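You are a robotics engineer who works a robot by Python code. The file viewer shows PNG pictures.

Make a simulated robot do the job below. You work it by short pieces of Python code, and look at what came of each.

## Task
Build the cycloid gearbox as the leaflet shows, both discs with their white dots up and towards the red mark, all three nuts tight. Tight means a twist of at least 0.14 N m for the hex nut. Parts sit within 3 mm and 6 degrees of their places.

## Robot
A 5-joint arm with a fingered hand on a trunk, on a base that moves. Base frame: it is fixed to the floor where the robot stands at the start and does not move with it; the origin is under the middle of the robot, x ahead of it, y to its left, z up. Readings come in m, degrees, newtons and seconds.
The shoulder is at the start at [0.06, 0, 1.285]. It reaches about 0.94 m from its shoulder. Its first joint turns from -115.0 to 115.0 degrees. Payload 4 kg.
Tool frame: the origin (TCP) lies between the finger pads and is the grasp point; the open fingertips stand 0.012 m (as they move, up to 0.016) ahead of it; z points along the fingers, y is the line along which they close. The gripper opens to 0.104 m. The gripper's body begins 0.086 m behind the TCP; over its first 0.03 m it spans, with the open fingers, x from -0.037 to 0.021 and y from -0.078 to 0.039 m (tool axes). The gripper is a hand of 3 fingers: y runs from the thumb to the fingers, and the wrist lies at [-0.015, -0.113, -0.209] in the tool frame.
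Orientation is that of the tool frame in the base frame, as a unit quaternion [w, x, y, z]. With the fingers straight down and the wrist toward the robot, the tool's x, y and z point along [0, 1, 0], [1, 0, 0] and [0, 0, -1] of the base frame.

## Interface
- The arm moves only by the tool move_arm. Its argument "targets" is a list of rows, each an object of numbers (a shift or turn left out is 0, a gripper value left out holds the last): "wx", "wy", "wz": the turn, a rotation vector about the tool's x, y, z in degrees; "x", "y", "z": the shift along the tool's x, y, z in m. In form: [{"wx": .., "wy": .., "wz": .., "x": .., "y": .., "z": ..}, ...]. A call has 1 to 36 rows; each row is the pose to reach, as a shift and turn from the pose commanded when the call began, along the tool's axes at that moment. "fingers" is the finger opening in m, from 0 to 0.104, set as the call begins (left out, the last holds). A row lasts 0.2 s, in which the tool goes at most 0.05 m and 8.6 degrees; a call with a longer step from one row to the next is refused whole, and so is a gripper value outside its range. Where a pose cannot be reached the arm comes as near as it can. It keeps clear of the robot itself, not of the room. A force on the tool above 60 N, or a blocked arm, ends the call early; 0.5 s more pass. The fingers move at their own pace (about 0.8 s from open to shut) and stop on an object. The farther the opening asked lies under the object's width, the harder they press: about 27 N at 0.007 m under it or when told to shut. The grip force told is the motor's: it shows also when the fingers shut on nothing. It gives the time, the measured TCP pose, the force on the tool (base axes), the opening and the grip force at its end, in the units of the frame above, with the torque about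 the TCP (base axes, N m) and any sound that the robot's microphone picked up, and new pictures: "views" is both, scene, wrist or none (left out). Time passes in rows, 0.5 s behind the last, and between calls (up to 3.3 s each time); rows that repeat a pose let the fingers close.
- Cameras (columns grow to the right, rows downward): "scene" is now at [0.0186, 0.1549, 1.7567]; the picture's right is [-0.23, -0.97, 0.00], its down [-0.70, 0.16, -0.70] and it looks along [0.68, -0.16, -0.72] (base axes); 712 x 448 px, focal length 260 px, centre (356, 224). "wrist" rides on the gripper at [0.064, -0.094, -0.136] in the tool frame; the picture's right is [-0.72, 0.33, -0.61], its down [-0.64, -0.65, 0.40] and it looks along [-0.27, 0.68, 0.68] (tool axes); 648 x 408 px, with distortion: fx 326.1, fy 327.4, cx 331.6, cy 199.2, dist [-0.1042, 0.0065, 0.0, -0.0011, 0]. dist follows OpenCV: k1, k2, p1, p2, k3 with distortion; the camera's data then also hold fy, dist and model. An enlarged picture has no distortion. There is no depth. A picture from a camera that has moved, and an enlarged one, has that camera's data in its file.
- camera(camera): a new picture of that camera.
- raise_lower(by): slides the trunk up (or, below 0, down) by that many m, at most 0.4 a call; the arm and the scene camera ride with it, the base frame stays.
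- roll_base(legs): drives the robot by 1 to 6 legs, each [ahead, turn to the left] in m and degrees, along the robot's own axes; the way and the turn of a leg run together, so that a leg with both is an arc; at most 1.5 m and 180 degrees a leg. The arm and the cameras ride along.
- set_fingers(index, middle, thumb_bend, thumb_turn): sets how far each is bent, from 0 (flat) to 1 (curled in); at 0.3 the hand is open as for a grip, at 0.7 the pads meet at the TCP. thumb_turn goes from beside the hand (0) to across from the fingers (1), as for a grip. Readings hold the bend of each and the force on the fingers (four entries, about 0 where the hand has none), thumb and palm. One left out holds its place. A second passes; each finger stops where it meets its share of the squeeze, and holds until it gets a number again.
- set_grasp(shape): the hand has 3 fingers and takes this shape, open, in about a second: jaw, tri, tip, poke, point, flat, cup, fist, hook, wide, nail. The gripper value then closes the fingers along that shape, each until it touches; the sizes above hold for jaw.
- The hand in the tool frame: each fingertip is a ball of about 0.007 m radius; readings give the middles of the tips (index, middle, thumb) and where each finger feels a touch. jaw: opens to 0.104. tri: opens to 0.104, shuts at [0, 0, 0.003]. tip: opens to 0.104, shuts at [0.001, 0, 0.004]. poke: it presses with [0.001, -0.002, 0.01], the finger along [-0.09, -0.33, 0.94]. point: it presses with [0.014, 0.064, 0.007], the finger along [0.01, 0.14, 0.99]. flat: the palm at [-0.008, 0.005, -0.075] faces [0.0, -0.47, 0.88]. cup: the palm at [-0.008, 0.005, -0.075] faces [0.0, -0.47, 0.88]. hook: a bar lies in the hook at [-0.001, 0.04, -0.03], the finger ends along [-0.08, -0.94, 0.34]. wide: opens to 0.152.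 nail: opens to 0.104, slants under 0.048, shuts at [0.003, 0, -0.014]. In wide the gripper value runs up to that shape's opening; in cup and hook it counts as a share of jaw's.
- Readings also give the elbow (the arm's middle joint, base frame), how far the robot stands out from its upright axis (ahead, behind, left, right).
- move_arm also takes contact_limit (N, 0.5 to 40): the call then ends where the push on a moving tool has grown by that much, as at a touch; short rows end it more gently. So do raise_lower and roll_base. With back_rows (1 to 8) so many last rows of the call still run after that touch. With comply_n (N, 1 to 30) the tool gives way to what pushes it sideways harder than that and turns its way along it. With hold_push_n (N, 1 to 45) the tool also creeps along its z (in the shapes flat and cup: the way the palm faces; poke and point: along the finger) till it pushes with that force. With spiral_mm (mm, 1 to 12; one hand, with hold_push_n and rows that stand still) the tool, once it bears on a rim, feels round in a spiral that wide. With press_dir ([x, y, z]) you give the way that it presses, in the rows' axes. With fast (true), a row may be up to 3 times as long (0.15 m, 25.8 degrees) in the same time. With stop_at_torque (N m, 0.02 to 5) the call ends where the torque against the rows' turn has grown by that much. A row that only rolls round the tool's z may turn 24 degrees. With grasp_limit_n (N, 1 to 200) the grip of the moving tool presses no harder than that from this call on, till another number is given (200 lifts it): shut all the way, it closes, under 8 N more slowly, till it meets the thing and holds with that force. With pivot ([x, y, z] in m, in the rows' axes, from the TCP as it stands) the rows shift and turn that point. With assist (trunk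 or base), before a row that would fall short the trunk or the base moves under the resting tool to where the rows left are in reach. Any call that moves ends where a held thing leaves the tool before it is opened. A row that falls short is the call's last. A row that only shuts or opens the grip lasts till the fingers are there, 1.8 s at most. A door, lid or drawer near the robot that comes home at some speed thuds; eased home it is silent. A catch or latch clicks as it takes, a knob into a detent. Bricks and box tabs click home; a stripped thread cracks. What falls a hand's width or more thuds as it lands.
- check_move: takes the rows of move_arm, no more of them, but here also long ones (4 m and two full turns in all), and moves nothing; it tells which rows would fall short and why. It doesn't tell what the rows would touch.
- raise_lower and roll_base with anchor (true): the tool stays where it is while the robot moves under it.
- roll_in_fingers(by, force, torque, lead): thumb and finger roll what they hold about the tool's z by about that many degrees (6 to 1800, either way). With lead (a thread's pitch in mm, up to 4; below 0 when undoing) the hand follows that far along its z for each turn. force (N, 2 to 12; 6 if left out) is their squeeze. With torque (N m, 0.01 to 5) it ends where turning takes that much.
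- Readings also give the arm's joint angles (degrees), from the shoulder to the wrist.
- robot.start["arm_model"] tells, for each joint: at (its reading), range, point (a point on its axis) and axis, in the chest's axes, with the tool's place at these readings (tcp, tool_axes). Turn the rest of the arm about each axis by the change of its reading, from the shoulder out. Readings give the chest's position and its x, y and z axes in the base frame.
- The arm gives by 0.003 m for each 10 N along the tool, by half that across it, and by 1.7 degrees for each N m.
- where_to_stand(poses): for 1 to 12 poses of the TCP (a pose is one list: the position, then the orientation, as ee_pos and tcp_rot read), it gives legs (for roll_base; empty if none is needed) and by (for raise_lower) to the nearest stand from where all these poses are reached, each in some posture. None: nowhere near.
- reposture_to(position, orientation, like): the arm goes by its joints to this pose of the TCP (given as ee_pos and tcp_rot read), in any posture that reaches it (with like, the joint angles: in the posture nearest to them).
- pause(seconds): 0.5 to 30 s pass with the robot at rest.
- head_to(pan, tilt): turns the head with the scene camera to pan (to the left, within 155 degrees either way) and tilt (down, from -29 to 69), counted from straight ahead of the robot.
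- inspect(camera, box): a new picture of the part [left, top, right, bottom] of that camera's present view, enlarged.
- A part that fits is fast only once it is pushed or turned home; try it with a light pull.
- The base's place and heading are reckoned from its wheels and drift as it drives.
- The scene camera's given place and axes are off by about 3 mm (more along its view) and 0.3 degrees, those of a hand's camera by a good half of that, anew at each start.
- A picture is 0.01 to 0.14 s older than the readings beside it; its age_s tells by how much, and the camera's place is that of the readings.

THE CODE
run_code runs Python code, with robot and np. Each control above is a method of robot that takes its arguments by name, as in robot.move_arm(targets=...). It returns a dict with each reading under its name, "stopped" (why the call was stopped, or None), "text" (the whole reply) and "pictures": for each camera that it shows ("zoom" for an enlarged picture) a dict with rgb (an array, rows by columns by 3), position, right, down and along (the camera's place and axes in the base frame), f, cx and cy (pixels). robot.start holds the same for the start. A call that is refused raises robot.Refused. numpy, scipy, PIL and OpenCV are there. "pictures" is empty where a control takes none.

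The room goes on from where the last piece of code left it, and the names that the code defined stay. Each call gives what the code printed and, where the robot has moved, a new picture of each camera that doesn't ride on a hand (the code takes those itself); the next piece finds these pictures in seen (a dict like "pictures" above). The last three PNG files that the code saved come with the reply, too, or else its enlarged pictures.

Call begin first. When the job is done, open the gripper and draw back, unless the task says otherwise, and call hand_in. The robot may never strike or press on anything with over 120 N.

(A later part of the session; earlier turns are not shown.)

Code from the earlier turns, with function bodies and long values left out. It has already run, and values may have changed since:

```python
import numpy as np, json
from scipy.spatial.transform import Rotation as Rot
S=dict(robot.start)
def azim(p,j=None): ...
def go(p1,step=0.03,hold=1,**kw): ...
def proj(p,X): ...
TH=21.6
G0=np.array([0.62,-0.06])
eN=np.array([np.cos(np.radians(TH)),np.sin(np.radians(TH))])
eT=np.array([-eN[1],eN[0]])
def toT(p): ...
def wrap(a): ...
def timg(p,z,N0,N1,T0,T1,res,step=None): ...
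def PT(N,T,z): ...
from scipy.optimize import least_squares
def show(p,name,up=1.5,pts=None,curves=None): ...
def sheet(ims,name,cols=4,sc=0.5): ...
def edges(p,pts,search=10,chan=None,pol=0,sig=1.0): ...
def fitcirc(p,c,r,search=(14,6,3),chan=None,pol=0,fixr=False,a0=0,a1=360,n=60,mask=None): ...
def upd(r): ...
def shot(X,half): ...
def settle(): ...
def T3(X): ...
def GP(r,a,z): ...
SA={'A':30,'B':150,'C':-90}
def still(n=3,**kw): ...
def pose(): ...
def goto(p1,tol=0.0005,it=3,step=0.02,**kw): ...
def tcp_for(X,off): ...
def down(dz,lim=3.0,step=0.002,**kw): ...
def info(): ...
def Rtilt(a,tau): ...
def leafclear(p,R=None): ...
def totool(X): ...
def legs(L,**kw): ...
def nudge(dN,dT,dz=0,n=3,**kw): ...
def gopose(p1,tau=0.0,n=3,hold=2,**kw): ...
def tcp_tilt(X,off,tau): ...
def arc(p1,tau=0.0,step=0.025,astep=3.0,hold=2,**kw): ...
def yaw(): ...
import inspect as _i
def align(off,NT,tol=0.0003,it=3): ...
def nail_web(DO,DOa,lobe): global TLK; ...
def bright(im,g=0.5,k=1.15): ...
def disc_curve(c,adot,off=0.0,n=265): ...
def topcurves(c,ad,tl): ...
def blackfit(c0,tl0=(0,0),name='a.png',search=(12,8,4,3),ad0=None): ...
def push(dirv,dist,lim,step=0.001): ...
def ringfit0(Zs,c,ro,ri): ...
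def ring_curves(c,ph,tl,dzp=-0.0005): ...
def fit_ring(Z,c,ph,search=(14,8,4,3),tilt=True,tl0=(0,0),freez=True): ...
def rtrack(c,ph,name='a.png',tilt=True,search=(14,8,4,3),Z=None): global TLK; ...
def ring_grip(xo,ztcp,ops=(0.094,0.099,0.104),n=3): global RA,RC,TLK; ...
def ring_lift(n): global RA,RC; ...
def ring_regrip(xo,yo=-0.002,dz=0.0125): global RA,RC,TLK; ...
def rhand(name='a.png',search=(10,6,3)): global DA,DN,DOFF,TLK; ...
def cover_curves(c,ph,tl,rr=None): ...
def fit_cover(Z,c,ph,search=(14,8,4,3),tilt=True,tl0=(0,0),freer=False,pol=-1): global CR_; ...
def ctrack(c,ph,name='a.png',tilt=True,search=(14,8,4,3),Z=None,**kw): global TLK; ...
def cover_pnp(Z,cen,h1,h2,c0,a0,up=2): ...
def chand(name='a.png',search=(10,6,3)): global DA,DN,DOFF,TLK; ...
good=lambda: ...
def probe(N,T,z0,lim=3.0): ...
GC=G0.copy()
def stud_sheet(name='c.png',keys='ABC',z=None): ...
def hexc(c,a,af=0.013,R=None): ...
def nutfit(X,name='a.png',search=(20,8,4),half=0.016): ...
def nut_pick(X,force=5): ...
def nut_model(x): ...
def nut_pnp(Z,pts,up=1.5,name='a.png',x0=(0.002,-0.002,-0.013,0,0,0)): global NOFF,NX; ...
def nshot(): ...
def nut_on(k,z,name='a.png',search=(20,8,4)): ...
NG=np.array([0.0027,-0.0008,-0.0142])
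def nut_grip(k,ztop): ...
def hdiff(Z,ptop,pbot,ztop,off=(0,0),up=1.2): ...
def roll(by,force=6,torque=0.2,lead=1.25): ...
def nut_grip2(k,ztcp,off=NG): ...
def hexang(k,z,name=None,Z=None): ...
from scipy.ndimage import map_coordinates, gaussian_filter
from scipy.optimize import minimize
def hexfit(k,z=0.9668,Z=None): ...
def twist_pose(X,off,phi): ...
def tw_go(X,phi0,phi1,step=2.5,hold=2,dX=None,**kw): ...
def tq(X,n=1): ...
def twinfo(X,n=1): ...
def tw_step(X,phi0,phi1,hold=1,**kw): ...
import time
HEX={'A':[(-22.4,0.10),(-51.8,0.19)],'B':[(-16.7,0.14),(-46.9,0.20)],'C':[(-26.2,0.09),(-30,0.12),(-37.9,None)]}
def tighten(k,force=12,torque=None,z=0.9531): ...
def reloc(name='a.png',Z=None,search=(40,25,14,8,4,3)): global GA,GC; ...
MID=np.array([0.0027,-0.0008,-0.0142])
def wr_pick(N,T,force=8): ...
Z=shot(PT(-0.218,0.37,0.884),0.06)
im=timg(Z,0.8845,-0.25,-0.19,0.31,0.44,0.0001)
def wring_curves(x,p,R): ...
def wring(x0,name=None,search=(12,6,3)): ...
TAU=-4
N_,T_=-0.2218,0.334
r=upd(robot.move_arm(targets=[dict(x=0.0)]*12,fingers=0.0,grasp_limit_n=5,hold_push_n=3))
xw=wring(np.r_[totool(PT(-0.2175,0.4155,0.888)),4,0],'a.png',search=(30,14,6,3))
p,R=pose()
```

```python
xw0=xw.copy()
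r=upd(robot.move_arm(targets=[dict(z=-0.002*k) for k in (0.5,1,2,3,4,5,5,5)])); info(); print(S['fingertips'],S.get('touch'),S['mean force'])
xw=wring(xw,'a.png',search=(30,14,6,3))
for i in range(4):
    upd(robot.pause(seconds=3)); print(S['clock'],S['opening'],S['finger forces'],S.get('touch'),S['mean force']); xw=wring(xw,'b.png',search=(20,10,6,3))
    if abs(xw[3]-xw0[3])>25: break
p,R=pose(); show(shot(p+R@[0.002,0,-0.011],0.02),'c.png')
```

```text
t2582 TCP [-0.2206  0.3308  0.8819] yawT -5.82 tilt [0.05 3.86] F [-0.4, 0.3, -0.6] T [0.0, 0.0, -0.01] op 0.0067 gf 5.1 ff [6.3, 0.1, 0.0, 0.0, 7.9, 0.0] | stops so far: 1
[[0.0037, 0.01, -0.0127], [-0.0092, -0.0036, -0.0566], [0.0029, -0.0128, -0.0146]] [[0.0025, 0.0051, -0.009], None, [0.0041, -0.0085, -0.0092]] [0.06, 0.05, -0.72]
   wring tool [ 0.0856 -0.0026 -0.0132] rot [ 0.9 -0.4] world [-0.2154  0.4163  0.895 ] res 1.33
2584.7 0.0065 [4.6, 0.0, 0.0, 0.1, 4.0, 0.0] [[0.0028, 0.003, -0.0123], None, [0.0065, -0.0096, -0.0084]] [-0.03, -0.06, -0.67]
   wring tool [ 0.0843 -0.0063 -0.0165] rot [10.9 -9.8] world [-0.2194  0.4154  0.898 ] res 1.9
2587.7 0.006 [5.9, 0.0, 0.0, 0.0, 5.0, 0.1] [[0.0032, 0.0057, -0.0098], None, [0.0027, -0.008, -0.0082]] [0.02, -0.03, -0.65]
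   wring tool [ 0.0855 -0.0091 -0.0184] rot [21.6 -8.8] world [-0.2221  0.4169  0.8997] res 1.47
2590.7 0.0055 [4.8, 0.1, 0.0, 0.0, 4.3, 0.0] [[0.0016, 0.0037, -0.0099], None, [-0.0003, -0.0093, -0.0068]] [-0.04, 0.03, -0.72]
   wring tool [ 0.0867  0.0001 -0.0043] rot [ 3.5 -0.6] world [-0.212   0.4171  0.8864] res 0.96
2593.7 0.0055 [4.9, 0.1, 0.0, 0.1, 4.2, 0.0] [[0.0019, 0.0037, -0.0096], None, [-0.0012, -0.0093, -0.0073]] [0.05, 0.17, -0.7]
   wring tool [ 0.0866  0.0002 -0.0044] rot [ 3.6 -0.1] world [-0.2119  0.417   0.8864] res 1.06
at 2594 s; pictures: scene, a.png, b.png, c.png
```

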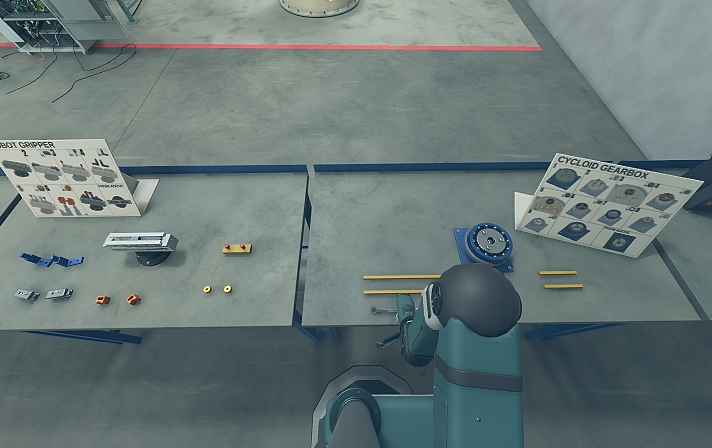

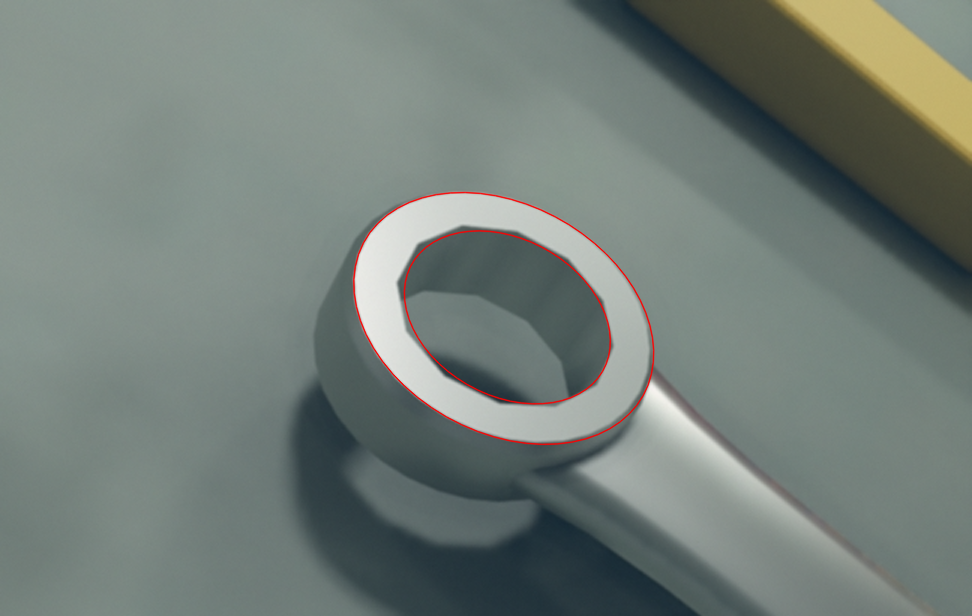

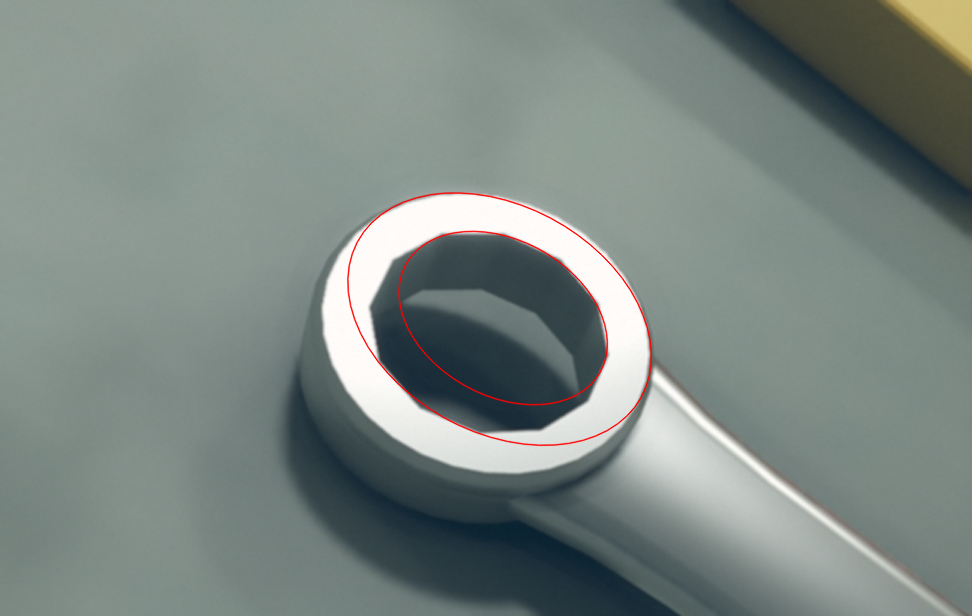

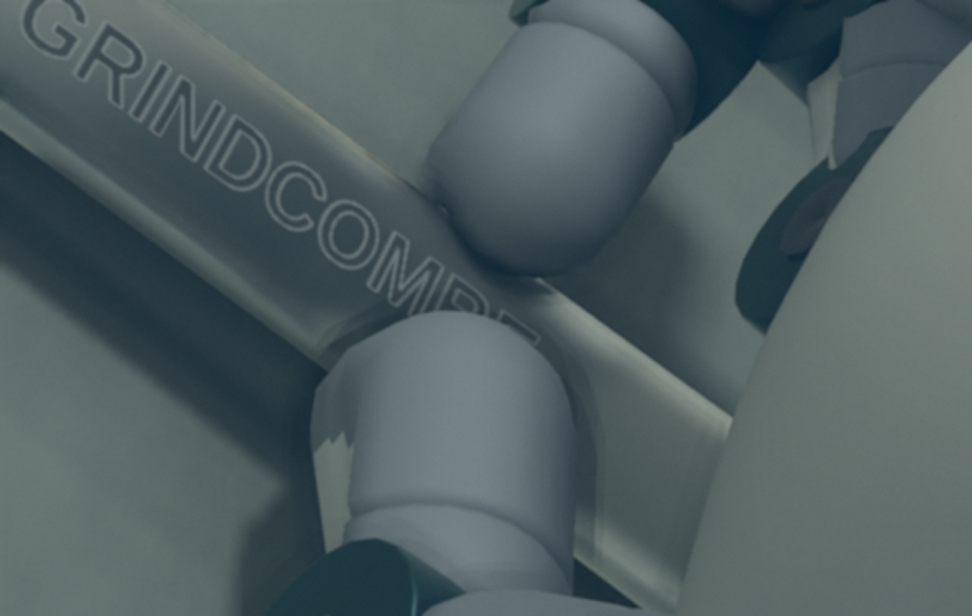

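```python
def wring2(x0,name=None,Z=None,wide=True):
    p,R=pose(); x0=np.array(x0,float); Z=Z or shot(p+R@x0[:3],0.024)
    g=gaussian_filter(np.asarray(Z['rgb']).astype(float).mean(2),1.2); gy,gx=np.gradient(g)
    def curves(x):
        Rm=R@Rot.from_rotvec(np.radians([x[3],x[4],0])).as_matrix(); t=np.radians(np.linspace(0,360,61)); c=p+R@x[:3]
        return [c+np.stack([r*np.cos(t),r*np.sin(t),0*t],1)@Rm.T for r in (0.0104,0.00745)]
    def sc(x,gx=gx,gy=gy):
        s=0
        for P in curves(x):
            u=proj(Z,P)-0.5; t=np.gradient(u,axis=0); t/=np.linalg.norm(t,axis=1,keepdims=True)
            v=-t[:,1]*map_coordinates(gx,u.T[::-1],order=1)+t[:,0]*map_coordinates(gy,u.T[::-1],order=1); s+=np.sqrt(np.abs(v)+0.3).mean()
        return -s
    g2=gaussian_filter(g,3); gy2,gx2=np.gradient(g2)
    def full(q):   # y, z of the ring, roll; x and pitch follow from the pinch
        y,z,ro=q[:3]; dz=z+0.0135; return np.array([q[3] if len(q)>3 else x0[0],y,z,ro,-np.degrees(dz/0.083)])
    cand=[]
    for y in x0[1]+np.arange(-0.008,0.0081,0.001):
        for z in x0[2]+np.arange(-0.01,0.0101,0.001):
            for ro in (x0[3]-20,x0[3]-10,x0[3],x0[3]+10): cand.append((sc(full([y,z,ro]),gx2,gy2),y,z,ro))
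    cand.sort(); best=None
    for c in cand[:5]:
        q=np.array([c[1],c[2],c[3],x0[0]]); S_=np.diag([0.0005,0.0005,3,0.0005])
        for G in ((gx2,gy2),(gx,gy)):
            r=minimize(lambda q:sc(full(q),*G),q,method='Nelder-Mead',options=dict(initial_simplex=q+np.vstack([np.zeros(4),S_]),xatol=1e-3,fatol=1e-4,maxiter=300)); q=r.x
        if best is None or r.fun<best.fun: best=r
    x=full(best.x); print('   wring tool',x[:3].round(4),'rot',x[3:].round(1),'world',T3(p+R@x[:3]),'score',round(-best.fun,2))
    if name: show(Z,name,curves=curves(x))
    return x
t=time.time(); xw=wring2([0.0856,-0.003,-0.008,-8,0],'a.png'); print(time.time()-t)
upd(robot.pause(seconds=10)); print(S['clock'],S['opening'],S['finger forces'],S.get('touch'),S['mean force']); xw=wring2(xw,'b.png')
p,R=pose(); show(shot(p+R@[0.002,0,-0.011],0.02),'c.png')
```

```text
wring tool [ 0.086  -0.004  -0.0077] rot [-9.8 -4. ] world [-0.2163  0.4169  0.8894] score 11.35
2.519991159439087
2603.7 0.0055 [5.8, 0.0, 0.0, 0.0, 4.8, 0.0] [[0.002, 0.0041, -0.0098], None, [0.0011, -0.0089, -0.0068]] [-0.05, -0.01, -0.74]
   wring tool [ 0.0859 -0.0064 -0.008 ] rot [-11.2  -3.8] world [-0.2188  0.417   0.8896] score 10.79
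at 2604 s; pictures: scene, a.png, b.png, c.png
```

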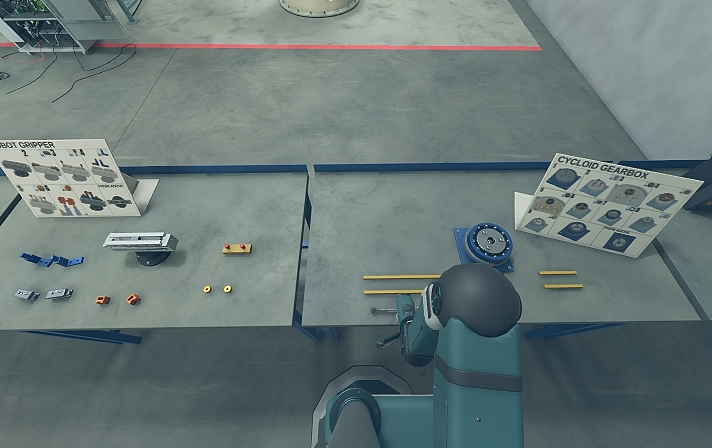

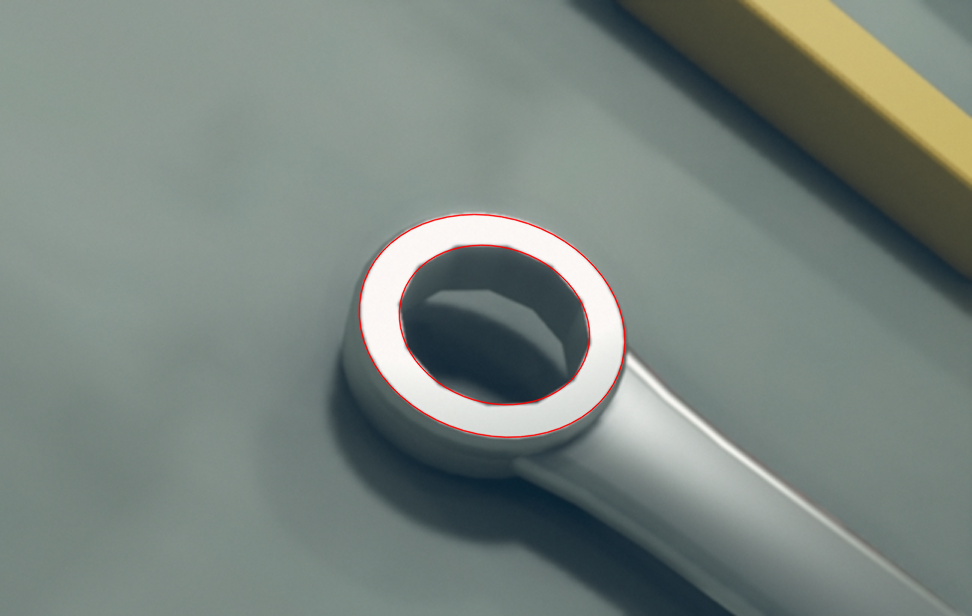

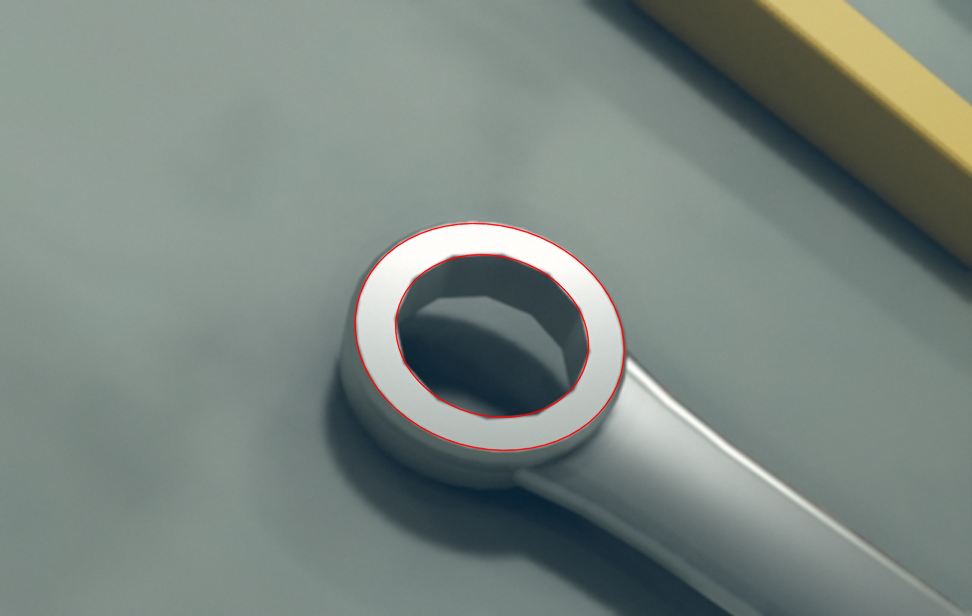

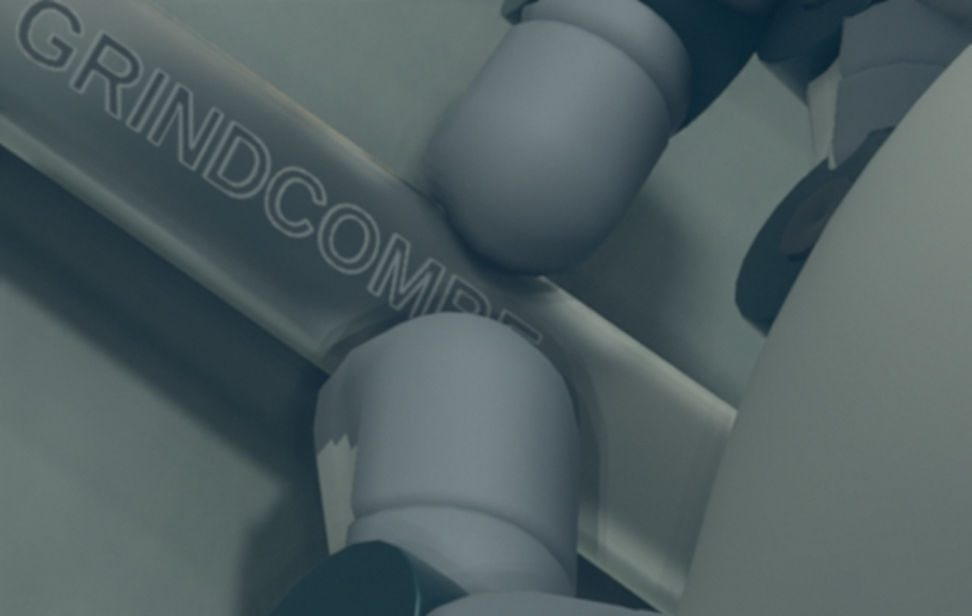

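```python
nudge(0.002,0,0,n=2); r=down(0.009,lim=1.2,step=0.001); info()
still(5,fingers=0.024); p,R=pose(); go(p+[0,0,0.01],step=0.004); go(p+[0,0,0.05]); arc(PT(-0.19,0.27,0.96)); settle()
Z=shot(PT(-0.21,0.335,0.884),0.1); im=timg(Z,0.885,-0.27,-0.15,0.23,0.45,0.0002); sheet([im],'c.png',cols=1,sc=1)
arc(PT(-0.15,0.33,1.05))
print(S['bend'],S['fingertips'])
still(5,fingers=0.013,grasp_limit_n=15); print(S['bend'],S['fingertips'])
for tt in (0.95,0.9,0.85,0.8,1.0):
    r=upd(robot.set_fingers(thumb_turn=tt)); print(tt,S['shape'],S['bend'],S['fingertips'],S['opening'])
```

```text
t2606 TCP [-0.2185  0.3304  0.8777] yawT -5.82 tilt [0.07 3.88] F [-0.3, 0.3, 0.2] T [0.05, 0.04, -0.01] op 0.0054 gf 5.5 ff [6.8, 0.0, 0.0, 0.0, 5.9, 0.1] | stops so far: 1
stopped in row 6: touch
[0.71, 0.93, 0.5, 1.0] [[0.003, 0.0206, -0.0129], [-0.0086, -0.0039, -0.0468], [0.0017, -0.0193, -0.0142]]
[0.73, 0.93, 0.5, 1.0] [[0.0028, 0.0145, -0.0142], [-0.0086, -0.0039, -0.0468], [0.0027, -0.0139, -0.0147]]
0.95 fingers [0.73, 0.93, 0.5, 0.96] [[0.0028, 0.0145, -0.0142], [-0.0086, -0.0039, -0.0468], [0.0128, -0.0165, -0.0152]] 0.0163
0.9 fingers [0.73, 0.93, 0.5, 0.92] [[0.0028, 0.0145, -0.0142], [-0.0086, -0.0039, -0.0468], [0.0176, -0.0163, -0.0141]] 0.0184
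0.85 fingers [0.73, 0.93, 0.5, 0.87] [[0.0028, 0.0145, -0.0142], [-0.0086, -0.0039, -0.0468], [0.0225, -0.0164, -0.0164]] 0.0209
0.8 fingers [0.73, 0.93, 0.5, 0.82] [[0.0028, 0.0145, -0.0142], [-0.0086, -0.0039, -0.0468], [0.0285, -0.0159, -0.0166]] 0.0241
1.0 fingers [0.73, 0.93, 0.5, 0.99] [[0.0028, 0.0145, -0.0142], [-0.0086, -0.0039, -0.0468], [0.01, -0.0151, -0.0147]] 0.0151
at 2619 s; pictures: scene, c.png
```

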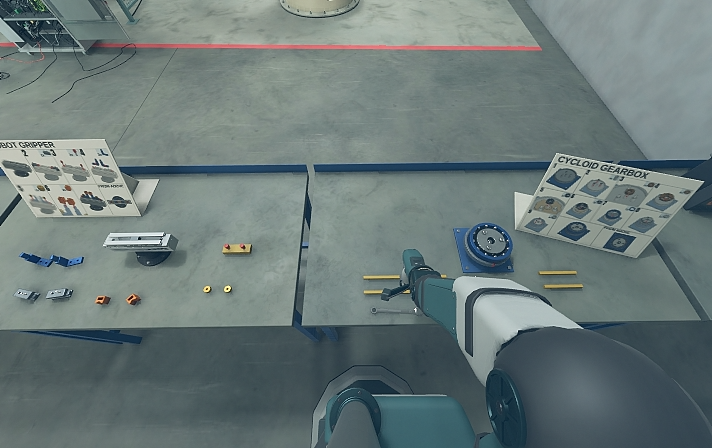

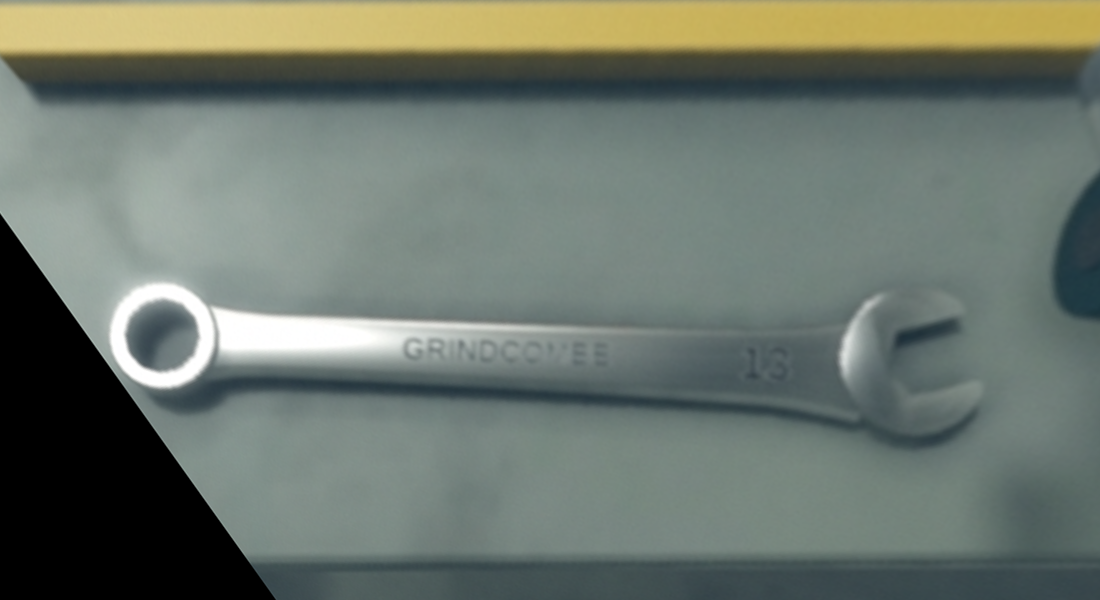

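```python
upd(robot.set_grasp(shape='nail')); still(3,fingers=0.09,grasp_limit_n=200)
for k in 'ABC':
    g=tcp_for(GP(0.034,SA[k],0.967),NG); print(k,round(wrap(azim(g)-TH),1),leafclear(g))
print(leafclear(PT(-0.08,-0.03,1.04)))
arc(PT(-0.08,-0.03,1.04)); settle(); reloc()
```

```text
A -28.4 ('palm', np.float64(0.17), [-62.0, 77.0, 0.0, 52.0, 0.0, 14.0, 0.0])
B -30.7 ('palm', np.float64(0.2), [-60.0, 68.0, 0.0, 72.0, 0.0, 3.0, 0.0])
C -32.9 ('palm', np.float64(0.149), [-57.0, 77.0, 0.0, 53.0, 0.0, 14.0, 0.0])
('palm', np.float64(0.251), [-54.0, 54.0, 0.0, 83.0, 0.0, 6.0, 0.0])
   ring [0.0759 0.0453 0.0814] [-2.000e-04  2.300e-03  9.576e-01] pins -0.75 0.52 tilt N,T 0.0 0.0
base (array([-0.63906223,  0.41270495]), np.float64(-90.14482294200863)) J1 [-0.6392  0.3527  1.3166]
at 2627 s; pictures: scene, a.png
```

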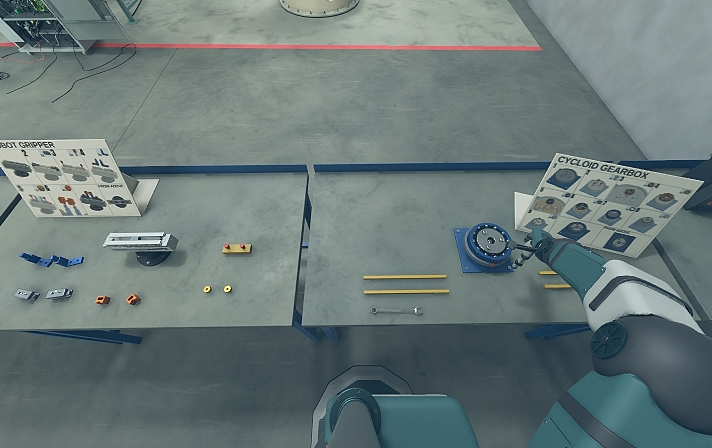

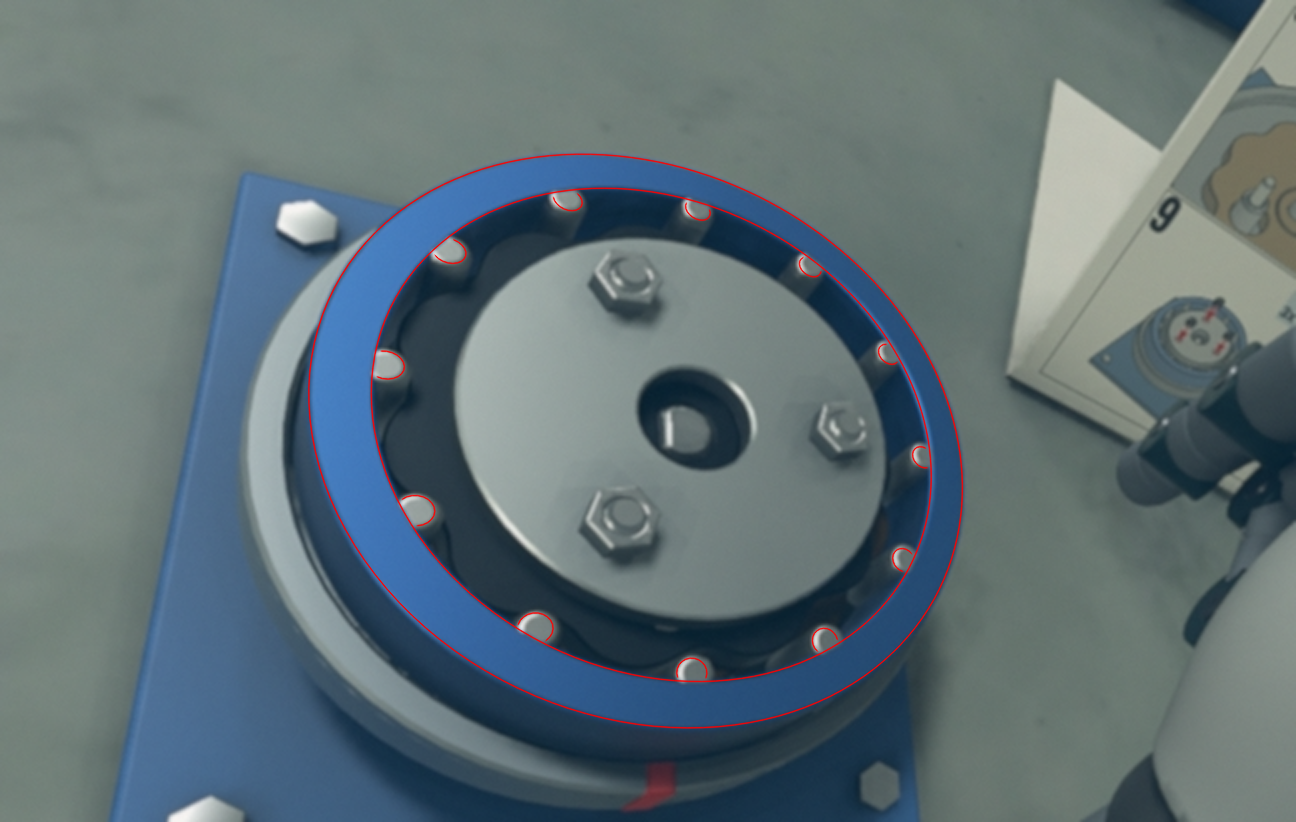

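```python
def nut_setup(k,touch=True):
    still(4,fingers=0.036); arc(tcp_for(GP(0.034,SA[k],0.995),NG)); X=GP(0.034,SA[k],0.972); goto(tcp_for(X,NG)); align(NG,toT(X)); settle()
    a,im=hexfit(k); still(3,fingers=0.026)
    r=down(0.008,lim=1.5,step=0.001); info(); z=pose()[0][2]; go(pose()[0]+[0,0,0.002],hold=2)
    return a,im,z
a,im,zc=nut_setup('B'); sheet([im],'c.png',cols=1,sc=1); show(shot(GP(0.034,SA['B'],0.964),0.02),'a.png')
```

```text
aligned [-0.0297  0.0165  0.9717]
   hex B angle 12.8 centre mm -1.54 1.1
t2638 TCP [-0.0284  0.0139  0.953 ] yawT -30.17 tilt [-0.06  0.18] F [-1.6, -1.3, 6.8] T [-0.01, -0.08, -0.02] op 0.0253 gf 0.1 ff [0.9, 0.0, 0.0, 0.1, 0.1, 0.0] | stops so far: 1
at 2639 s; pictures: scene, c.png, a.png
```

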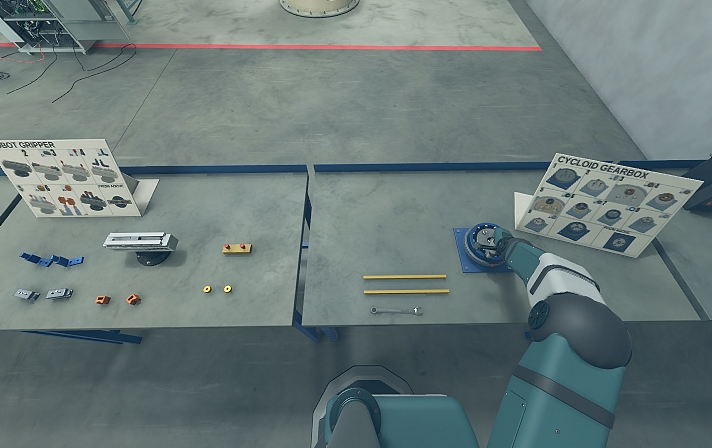

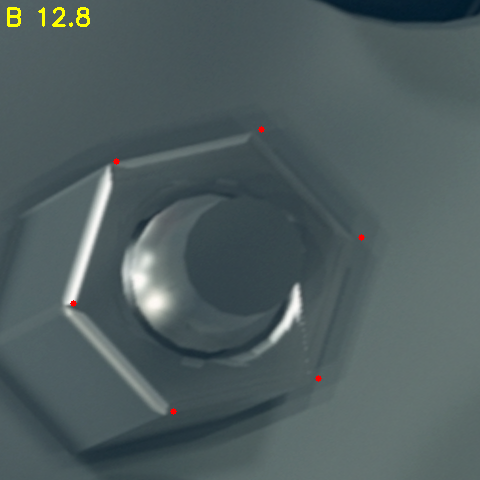

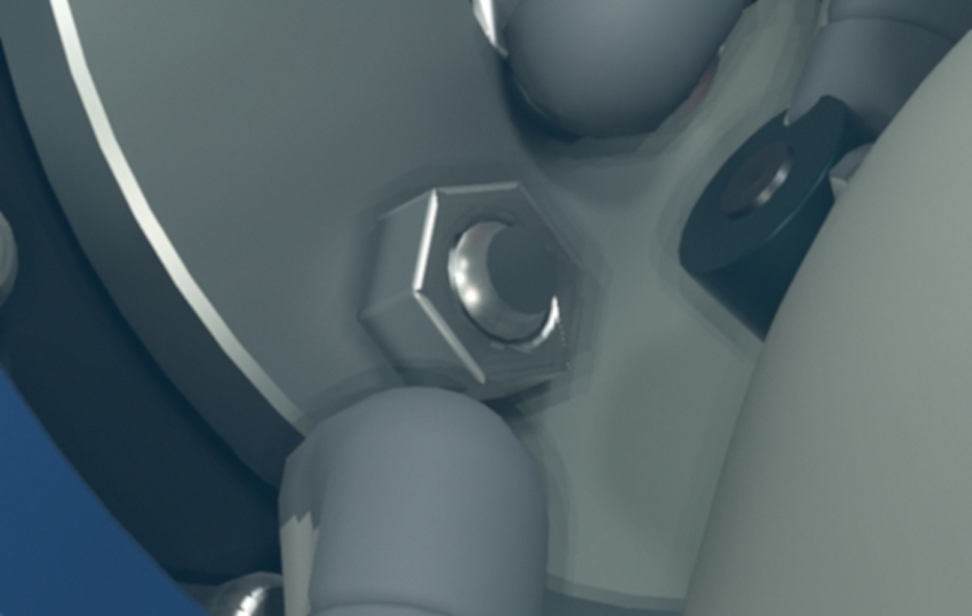

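```python
def hexfit2(k,z):
    import io,contextlib
    b=io.StringIO()
    with contextlib.redirect_stdout(b): a,im=hexfit(k,z)
    w=b.getvalue().split(); print(b.getvalue(),end=''); return a,im,np.array([float(w[-2]),float(w[-1])])/1000
def shiftframe(d):
    global G0,GC
    G0=G0+d[0]*eN+d[1]*eT; GC=G0.copy()
info(); shiftframe([-0.002,0.002]); still(4,fingers=0.036); align(NG,toT(GP(0.034,SA['B'],0)))
zs=[]
still(3,fingers=0.026); r=down(0.005,lim=1.2,step=0.0005); upd(robot.pause(seconds=1)); print(S['mean force']); info(); zc=pose()[0][2]
still(4,fingers=0.036); a,im,d=hexfit2('B',zc+0.0144); sheet([im],'c.png',cols=1,sc=1)
```

```text
t2639 TCP [-0.0286  0.0141  0.953 ] yawT -30.16 tilt [-0.06  0.03] F [0.0, -0.9, 4.1] T [0.0, -0.03, -0.04] op 0.0253 gf 0.1 ff [0.5, 0.0, 0.0, 0.0, 0.0, 0.0] | stops so far: 1
aligned [-0.0298  0.0168  0.9665]
[-0.32, -4.98, 8.67]
t2648 TCP [-0.0285  0.0144  0.9508] yawT -30.54 tilt [0.27 0.14] F [-0.1, -6.1, 8.4] T [0.03, -0.15, -0.06] op 0.0281 gf 0.0 ff [0.0, 0.0, 0.0, 0.0, 0.0, 0.1] | stops so far: 1
   hex B angle 13.2 centre mm 1.71 -1.17
at 2650 s; pictures: scene, c.png
```

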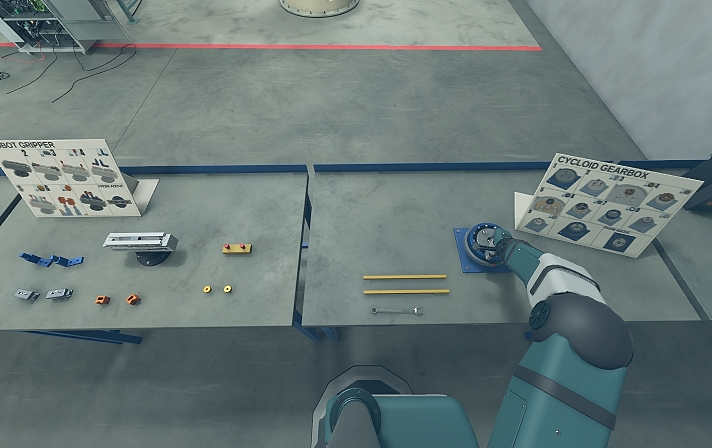

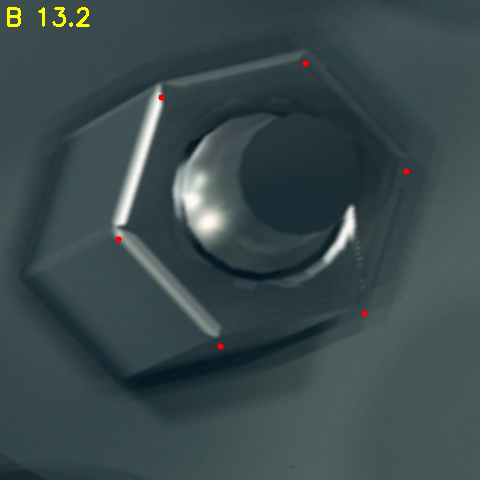

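```python
nudge(0,0,0.008,n=4); goto(tcp_for(GP(0.034,SA['B'],0.972),NG)); upd(robot.pause(seconds=1)); info(); print(S['mean force'])
a,im,d=hexfit2('B',0.9668)
still(3,fingers=0.026)
for i in range(10):
    nudge(0,0,-0.001,n=3); upd(robot.pause(seconds=1)); print(T3(pose()[0]),S['mean force'])
    if S['mean force'][2]>1: break
zc=pose()[0][2]; nudge(0,0,0.003,n=4); upd(robot.pause(seconds=1)); print(T3(pose()[0]),S['mean force'])
```

```text
t2655 TCP [-0.0305  0.0139  0.9579] yawT -30.28 tilt [-0.08 -0.15] F [0.2, 0.5, -0.3] T [0.0, -0.02, -0.01] op 0.0368 gf 0.1 ff [0.0, 0.0, 0.0, 0.0, 0.0, 0.1] | stops so far: 1
[-0.16, 0.02, -0.14]
   hex B angle 13.0 centre mm 1.57 -1.06
[-0.0303  0.0149  0.9563] [-0.13, -0.11, -0.03]
[-0.0311  0.0153  0.9561] [-0.09, -0.07, -0.27]
[-0.0307  0.0153  0.9559] [-0.06, 0.16, 0.14]
[-0.0307  0.0155  0.9547] [0.17, -0.18, 0.03]
[-0.0297  0.0152  0.9536] [-0.04, 0.37, 0.03]
[-0.0306  0.0156  0.9523] [-0.06, -0.11, -0.03]
[-0.0307  0.0155  0.9524] [-0.41, -0.64, 1.84]
[-0.0305  0.0155  0.9547] [-0.13, -0.11, 0.23]
at 2671 s; pictures: scene, 2228_zoom.png
```

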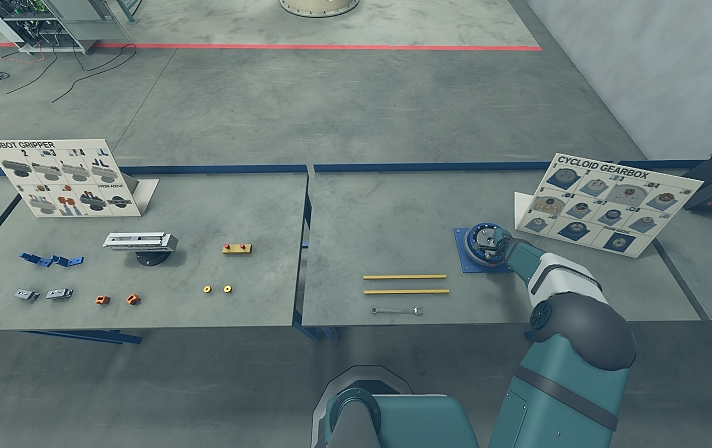

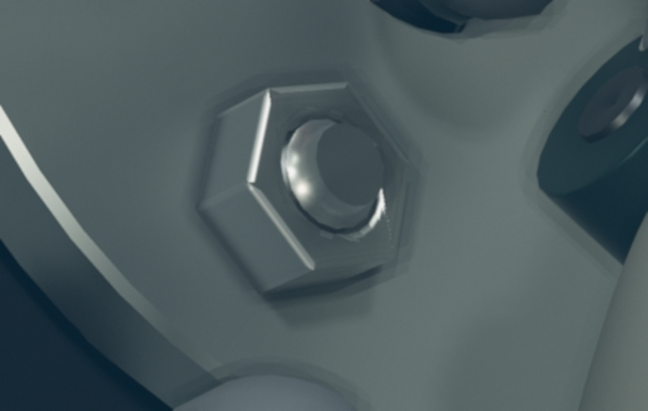

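```python
shiftframe([0.0006,-0.0005])
im0=tighten('B',z=0.9533); sheet([im0],'c.png',cols=1,sc=1)
```

```text
aligned [-0.0297  0.0168  0.9708]
aligned [-0.0293  0.0161  0.9674]
t2680 TCP [-0.03    0.0134  0.9532] yawT -30.28 tilt [-0.08 -0.22] F [-0.4, -0.5, 0.5] T [0.0, 0.02, 0.05] op 0.0233 gf 0.0 ff [0.1, 0.1, 0.1, 0.0, 0.1, 0.1] | stops so far: 1
t2687 TCP [-0.0295  0.014   0.9538] yawT -30.32 tilt [ 0.   -0.16] F [-0.2, -1.1, -0.4] T [-0.02, 0.0, -0.01] op 0.0171 gf 0.1 ff [0.0, 0.0, 0.0, 0.0, 0.0, 0.1] | stops so far: 1
fingers rolled: 72.0
strokes: 2
stopped: it turns too hard, or the strokes slip, at about 0.25 N m
  dt 7.6 {'stopped': 'it turns too hard, or the strokes slip, at about 0.25 N m', 'fingers rolled': 72.0, 'strokes': 2}
   hex B angle 6.7 centre mm 0.92 -0.61
B [(-16.7, 0.14), (-46.9, 0.2), (np.float64(-53.3), 0.25)]
at 2689 s; pictures: scene, c.png
```

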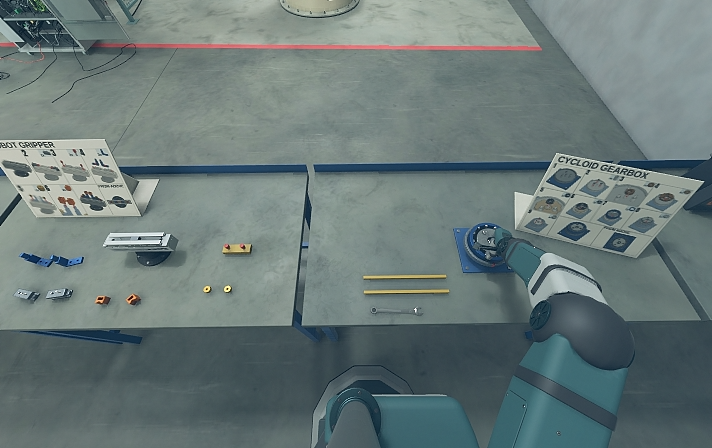

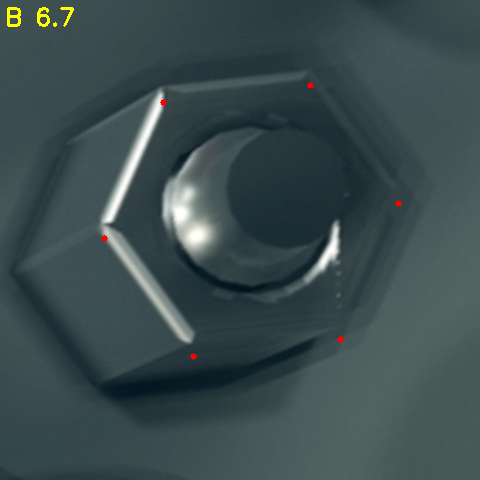

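```python
def over(k):
    p,R=pose(); go(p+[0,0,0.025],hold=2); goto(tcp_for(GP(0.034,SA[k],0.99),NG)); X=GP(0.034,SA[k],0.973); goto(tcp_for(X,NG)); settle(); a,im,d=hexfit2(k,0.9668); return im
ims=[over('C')]; ims+=[tighten('C',z=0.9533),tighten('C',z=0.9533)]
ims+=[over('A')]; ims+=[tighten('A',z=0.9533),tighten('A',z=0.9533)]
sheet(ims,'c.png',cols=3,sc=0.8)
```

```text
hex C angle 14.5 centre mm 1.51 -0.65
aligned [-1.000e-04 -3.370e-02  9.714e-01]
aligned [-5.000e-04 -3.370e-02  9.665e-01]
t2705 TCP [-0.0013 -0.0365  0.9523] yawT -32.38 tilt [-0.15  0.1 ] F [0.0, 0.9, 0.5] T [0.02, -0.05, -0.06] op 0.0245 gf 0.1 ff [0.0, 0.0, 0.0, 0.0, 0.0, 0.0] | stops so far: 1
t2713 TCP [-9.000e-04 -3.570e-02  9.521e-01] yawT -32.42 tilt [-0.12  0.09] F [0.8, 0.1, 0.9] T [-0.01, -0.01, 0.05] op 0.0188 gf 0.1 ff [0.0, 0.0, 0.1, 0.0, 0.0, 0.0] | stops so far: 1
fingers rolled: 68.0
strokes: 2
stopped: it turns too hard, or the strokes slip, at about 0.25 N m
  dt 7.5 {'stopped': 'it turns too hard, or the strokes slip, at about 0.25 N m', 'fingers rolled': 68.0, 'strokes': 2}
   hex C angle 0.3 centre mm 1.08 0.85
C [(-26.2, 0.09), (-30, 0.12), (-37.9, None), (np.float64(-40.5), None), (np.float64(-45.7), None), (np.float64(-59.7), 0.25)]
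aligned [-3.000e-04 -3.420e-02  9.717e-01]
aligned [ 1.000e-04 -3.420e-02  9.686e-01]
t2722 TCP [-6.000e-04 -3.690e-02  9.544e-01] yawT -32.43 tilt [-0.12  0.11] F [-0.2, 0.3, -0.3] T [-0.01, 0.04, 0.01] op 0.0247 gf 0.0 ff [0.0, 0.0, 0.0, 0.0, 0.0, 0.1] | stops so far: 1
t2730 TCP [-0.0012 -0.0357  0.9546] yawT -32.44 tilt [-0.08  0.12] F [-1.0, -1.7, 0.5] T [0.04, 0.03, 0.05] op 0.0178 gf 0.1 ff [0.0, 0.0, 0.1, 0.1, 0.0, 0.1] | stops so far: 1
fingers rolled: 76.0
strokes: 2
stopped: it turns too hard, or the strokes slip, at about 0.20 N m
  dt 7.7 {'stopped': 'it turns too hard, or the strokes slip, at about 0.20 N m', 'fingers rolled': 76.0, 'strokes': 2}
   hex C angle 0.1 centre mm 1.28 0.27
C [(-26.2, 0.09), (-30, 0.12), (-37.9, None), (np.float64(-40.5), None), (np.float64(-45.7), None), (np.float64(-59.7), 0.25), (np.float64(-59.9), 0.2)]
   hex A angle 5.8 centre mm 1.59 -0.05
aligned [0.0293 0.0169 0.9716]
aligned [0.0305 0.0173 0.9672]
t2748 TCP [0.03   0.0145 0.953 ] yawT -27.74 tilt [-0.17  0.14] F [-0.2, -0.4, 0.4] T [0.02, 0.0, 0.02] op 0.0235 gf 0.0 ff [0.1, 0.0, 0.0, 0.0, 0.0, 0.0] | stops so far: 1
t2756 TCP [0.029  0.0145 0.9523] yawT -27.77 tilt [-0.17 -0.  ] F [0.5, -0.8, 0.9] T [0.0, -0.04, 0.02] op 0.0164 gf 0.1 ff [0.0, 0.0, 0.0, 0.0, 0.0, 0.0] | stops so far: 1
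fingers rolled: 82.0
strokes: 2
stopped: it turns too hard, or the strokes slip, at about 0.22 N m
  dt 7.5 {'stopped': 'it turns too hard, or the strokes slip, at about 0.22 N m', 'fingers rolled': 82.0, 'strokes': 2}
   hex A angle -1.9 centre mm 1.38 0.26
A [(-22.4, 0.1), (-51.8, 0.19), (np.float64(-54.2), 0.14), (np.float64(-61.9), 0.22)]
aligned [0.0292 0.0165 0.9713]
aligned [0.0308 0.0175 0.9676]
t2767 TCP [0.0303 0.0147 0.9534] yawT -28.04 tilt [ 0.09 -0.02] F [-0.6, 0.3, 0.4] T [0.02, -0.01, -0.03] op 0.025 gf 0.2 ff [0.0, 0.1, 0.1, 0.0, 0.0, 0.0] | stops so far: 1
t2775 TCP [0.0308 0.0151 0.9533] yawT -28.05 tilt [ 0.14 -0.02] F [0.3, -0.1, -0.2] T [-0.03, 0.01, -0.02] op 0.017 gf 0.1 ff [0.0, 0.1, 0.1, 0.1, 0.1, 0.0] | stops so far: 1
fingers rolled: 84.0
strokes: 2
stopped: it turns too hard, or the strokes slip, at about 0.12 N m
  dt 7.6 {'stopped': 'it turns too hard, or the strokes slip, at about 0.12 N m', 'fingers rolled': 84.0, 'strokes': 2}
   hex A angle -2.4 centre mm 0.64 0.88
A [(-22.4, 0.1), (-51.8, 0.19), (np.float64(-54.2), 0.14), (np.float64(-61.9), 0.22), (np.float64(-62.4), 0.12)]
at 2776 s; pictures: scene, c.png
```

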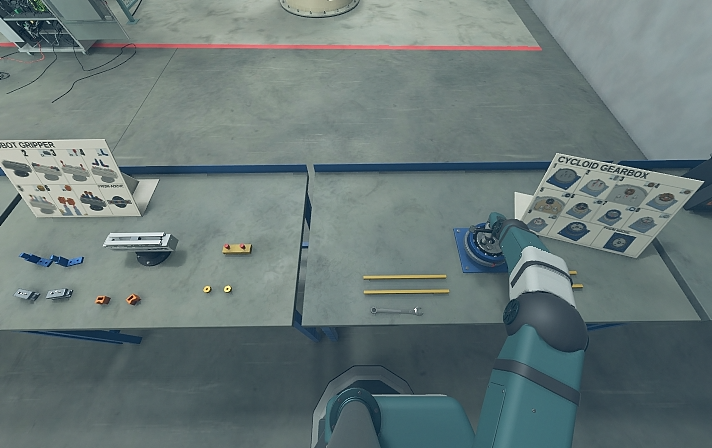

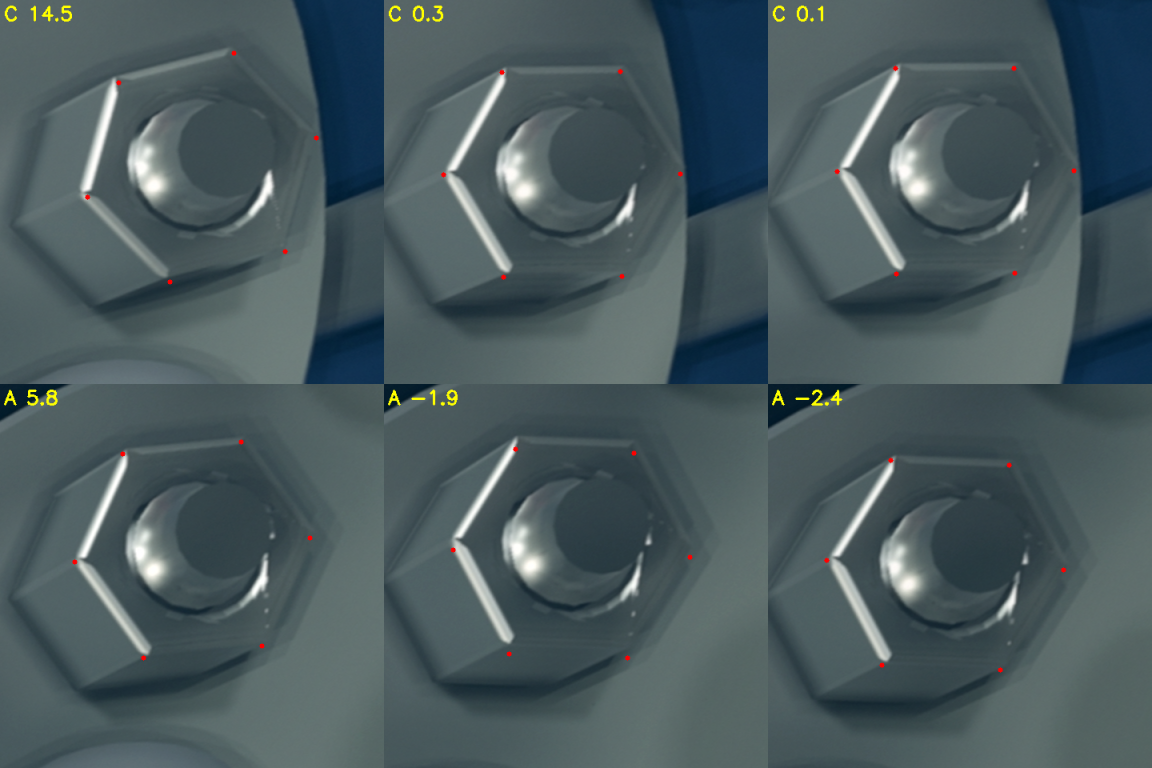

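```python
p,R=pose(); go(p+[0,0,0.05],hold=2); arc(PT(-0.15,0.30,1.05)); still(3,fingers=0.09)
r=legs([[0.34,0]]); arc(PT(-0.06,-0.07,1.04)); settle(); reloc()
for k in 'ABC':
    g=tcp_for(GP(0.034,SA[k],0.967),NG); print(k,round(wrap(azim(g)-TH),1),HEX[k][-1])
```

```text
legs [[0.34, 0.0]] odo [-0.6382  0.0737] -90.91 cmd [-0.638   0.0719] -90.14 None
   ring [0.0822 0.0507 0.0824] [0.0044 0.003  0.957 ] pins 0.06 0.39 tilt N,T 0.0 0.0
base (array([-0.64027865,  0.07600464]), np.float64(-90.77685168404807)) J1 [-0.6411  0.016   1.3167]
A -1.4 (np.float64(-62.4), 0.12)
B -1.6 (np.float64(-53.3), 0.25)
C -6.0 (np.float64(-59.9), 0.2)
at 2787 s; pictures: scene, a.png
```

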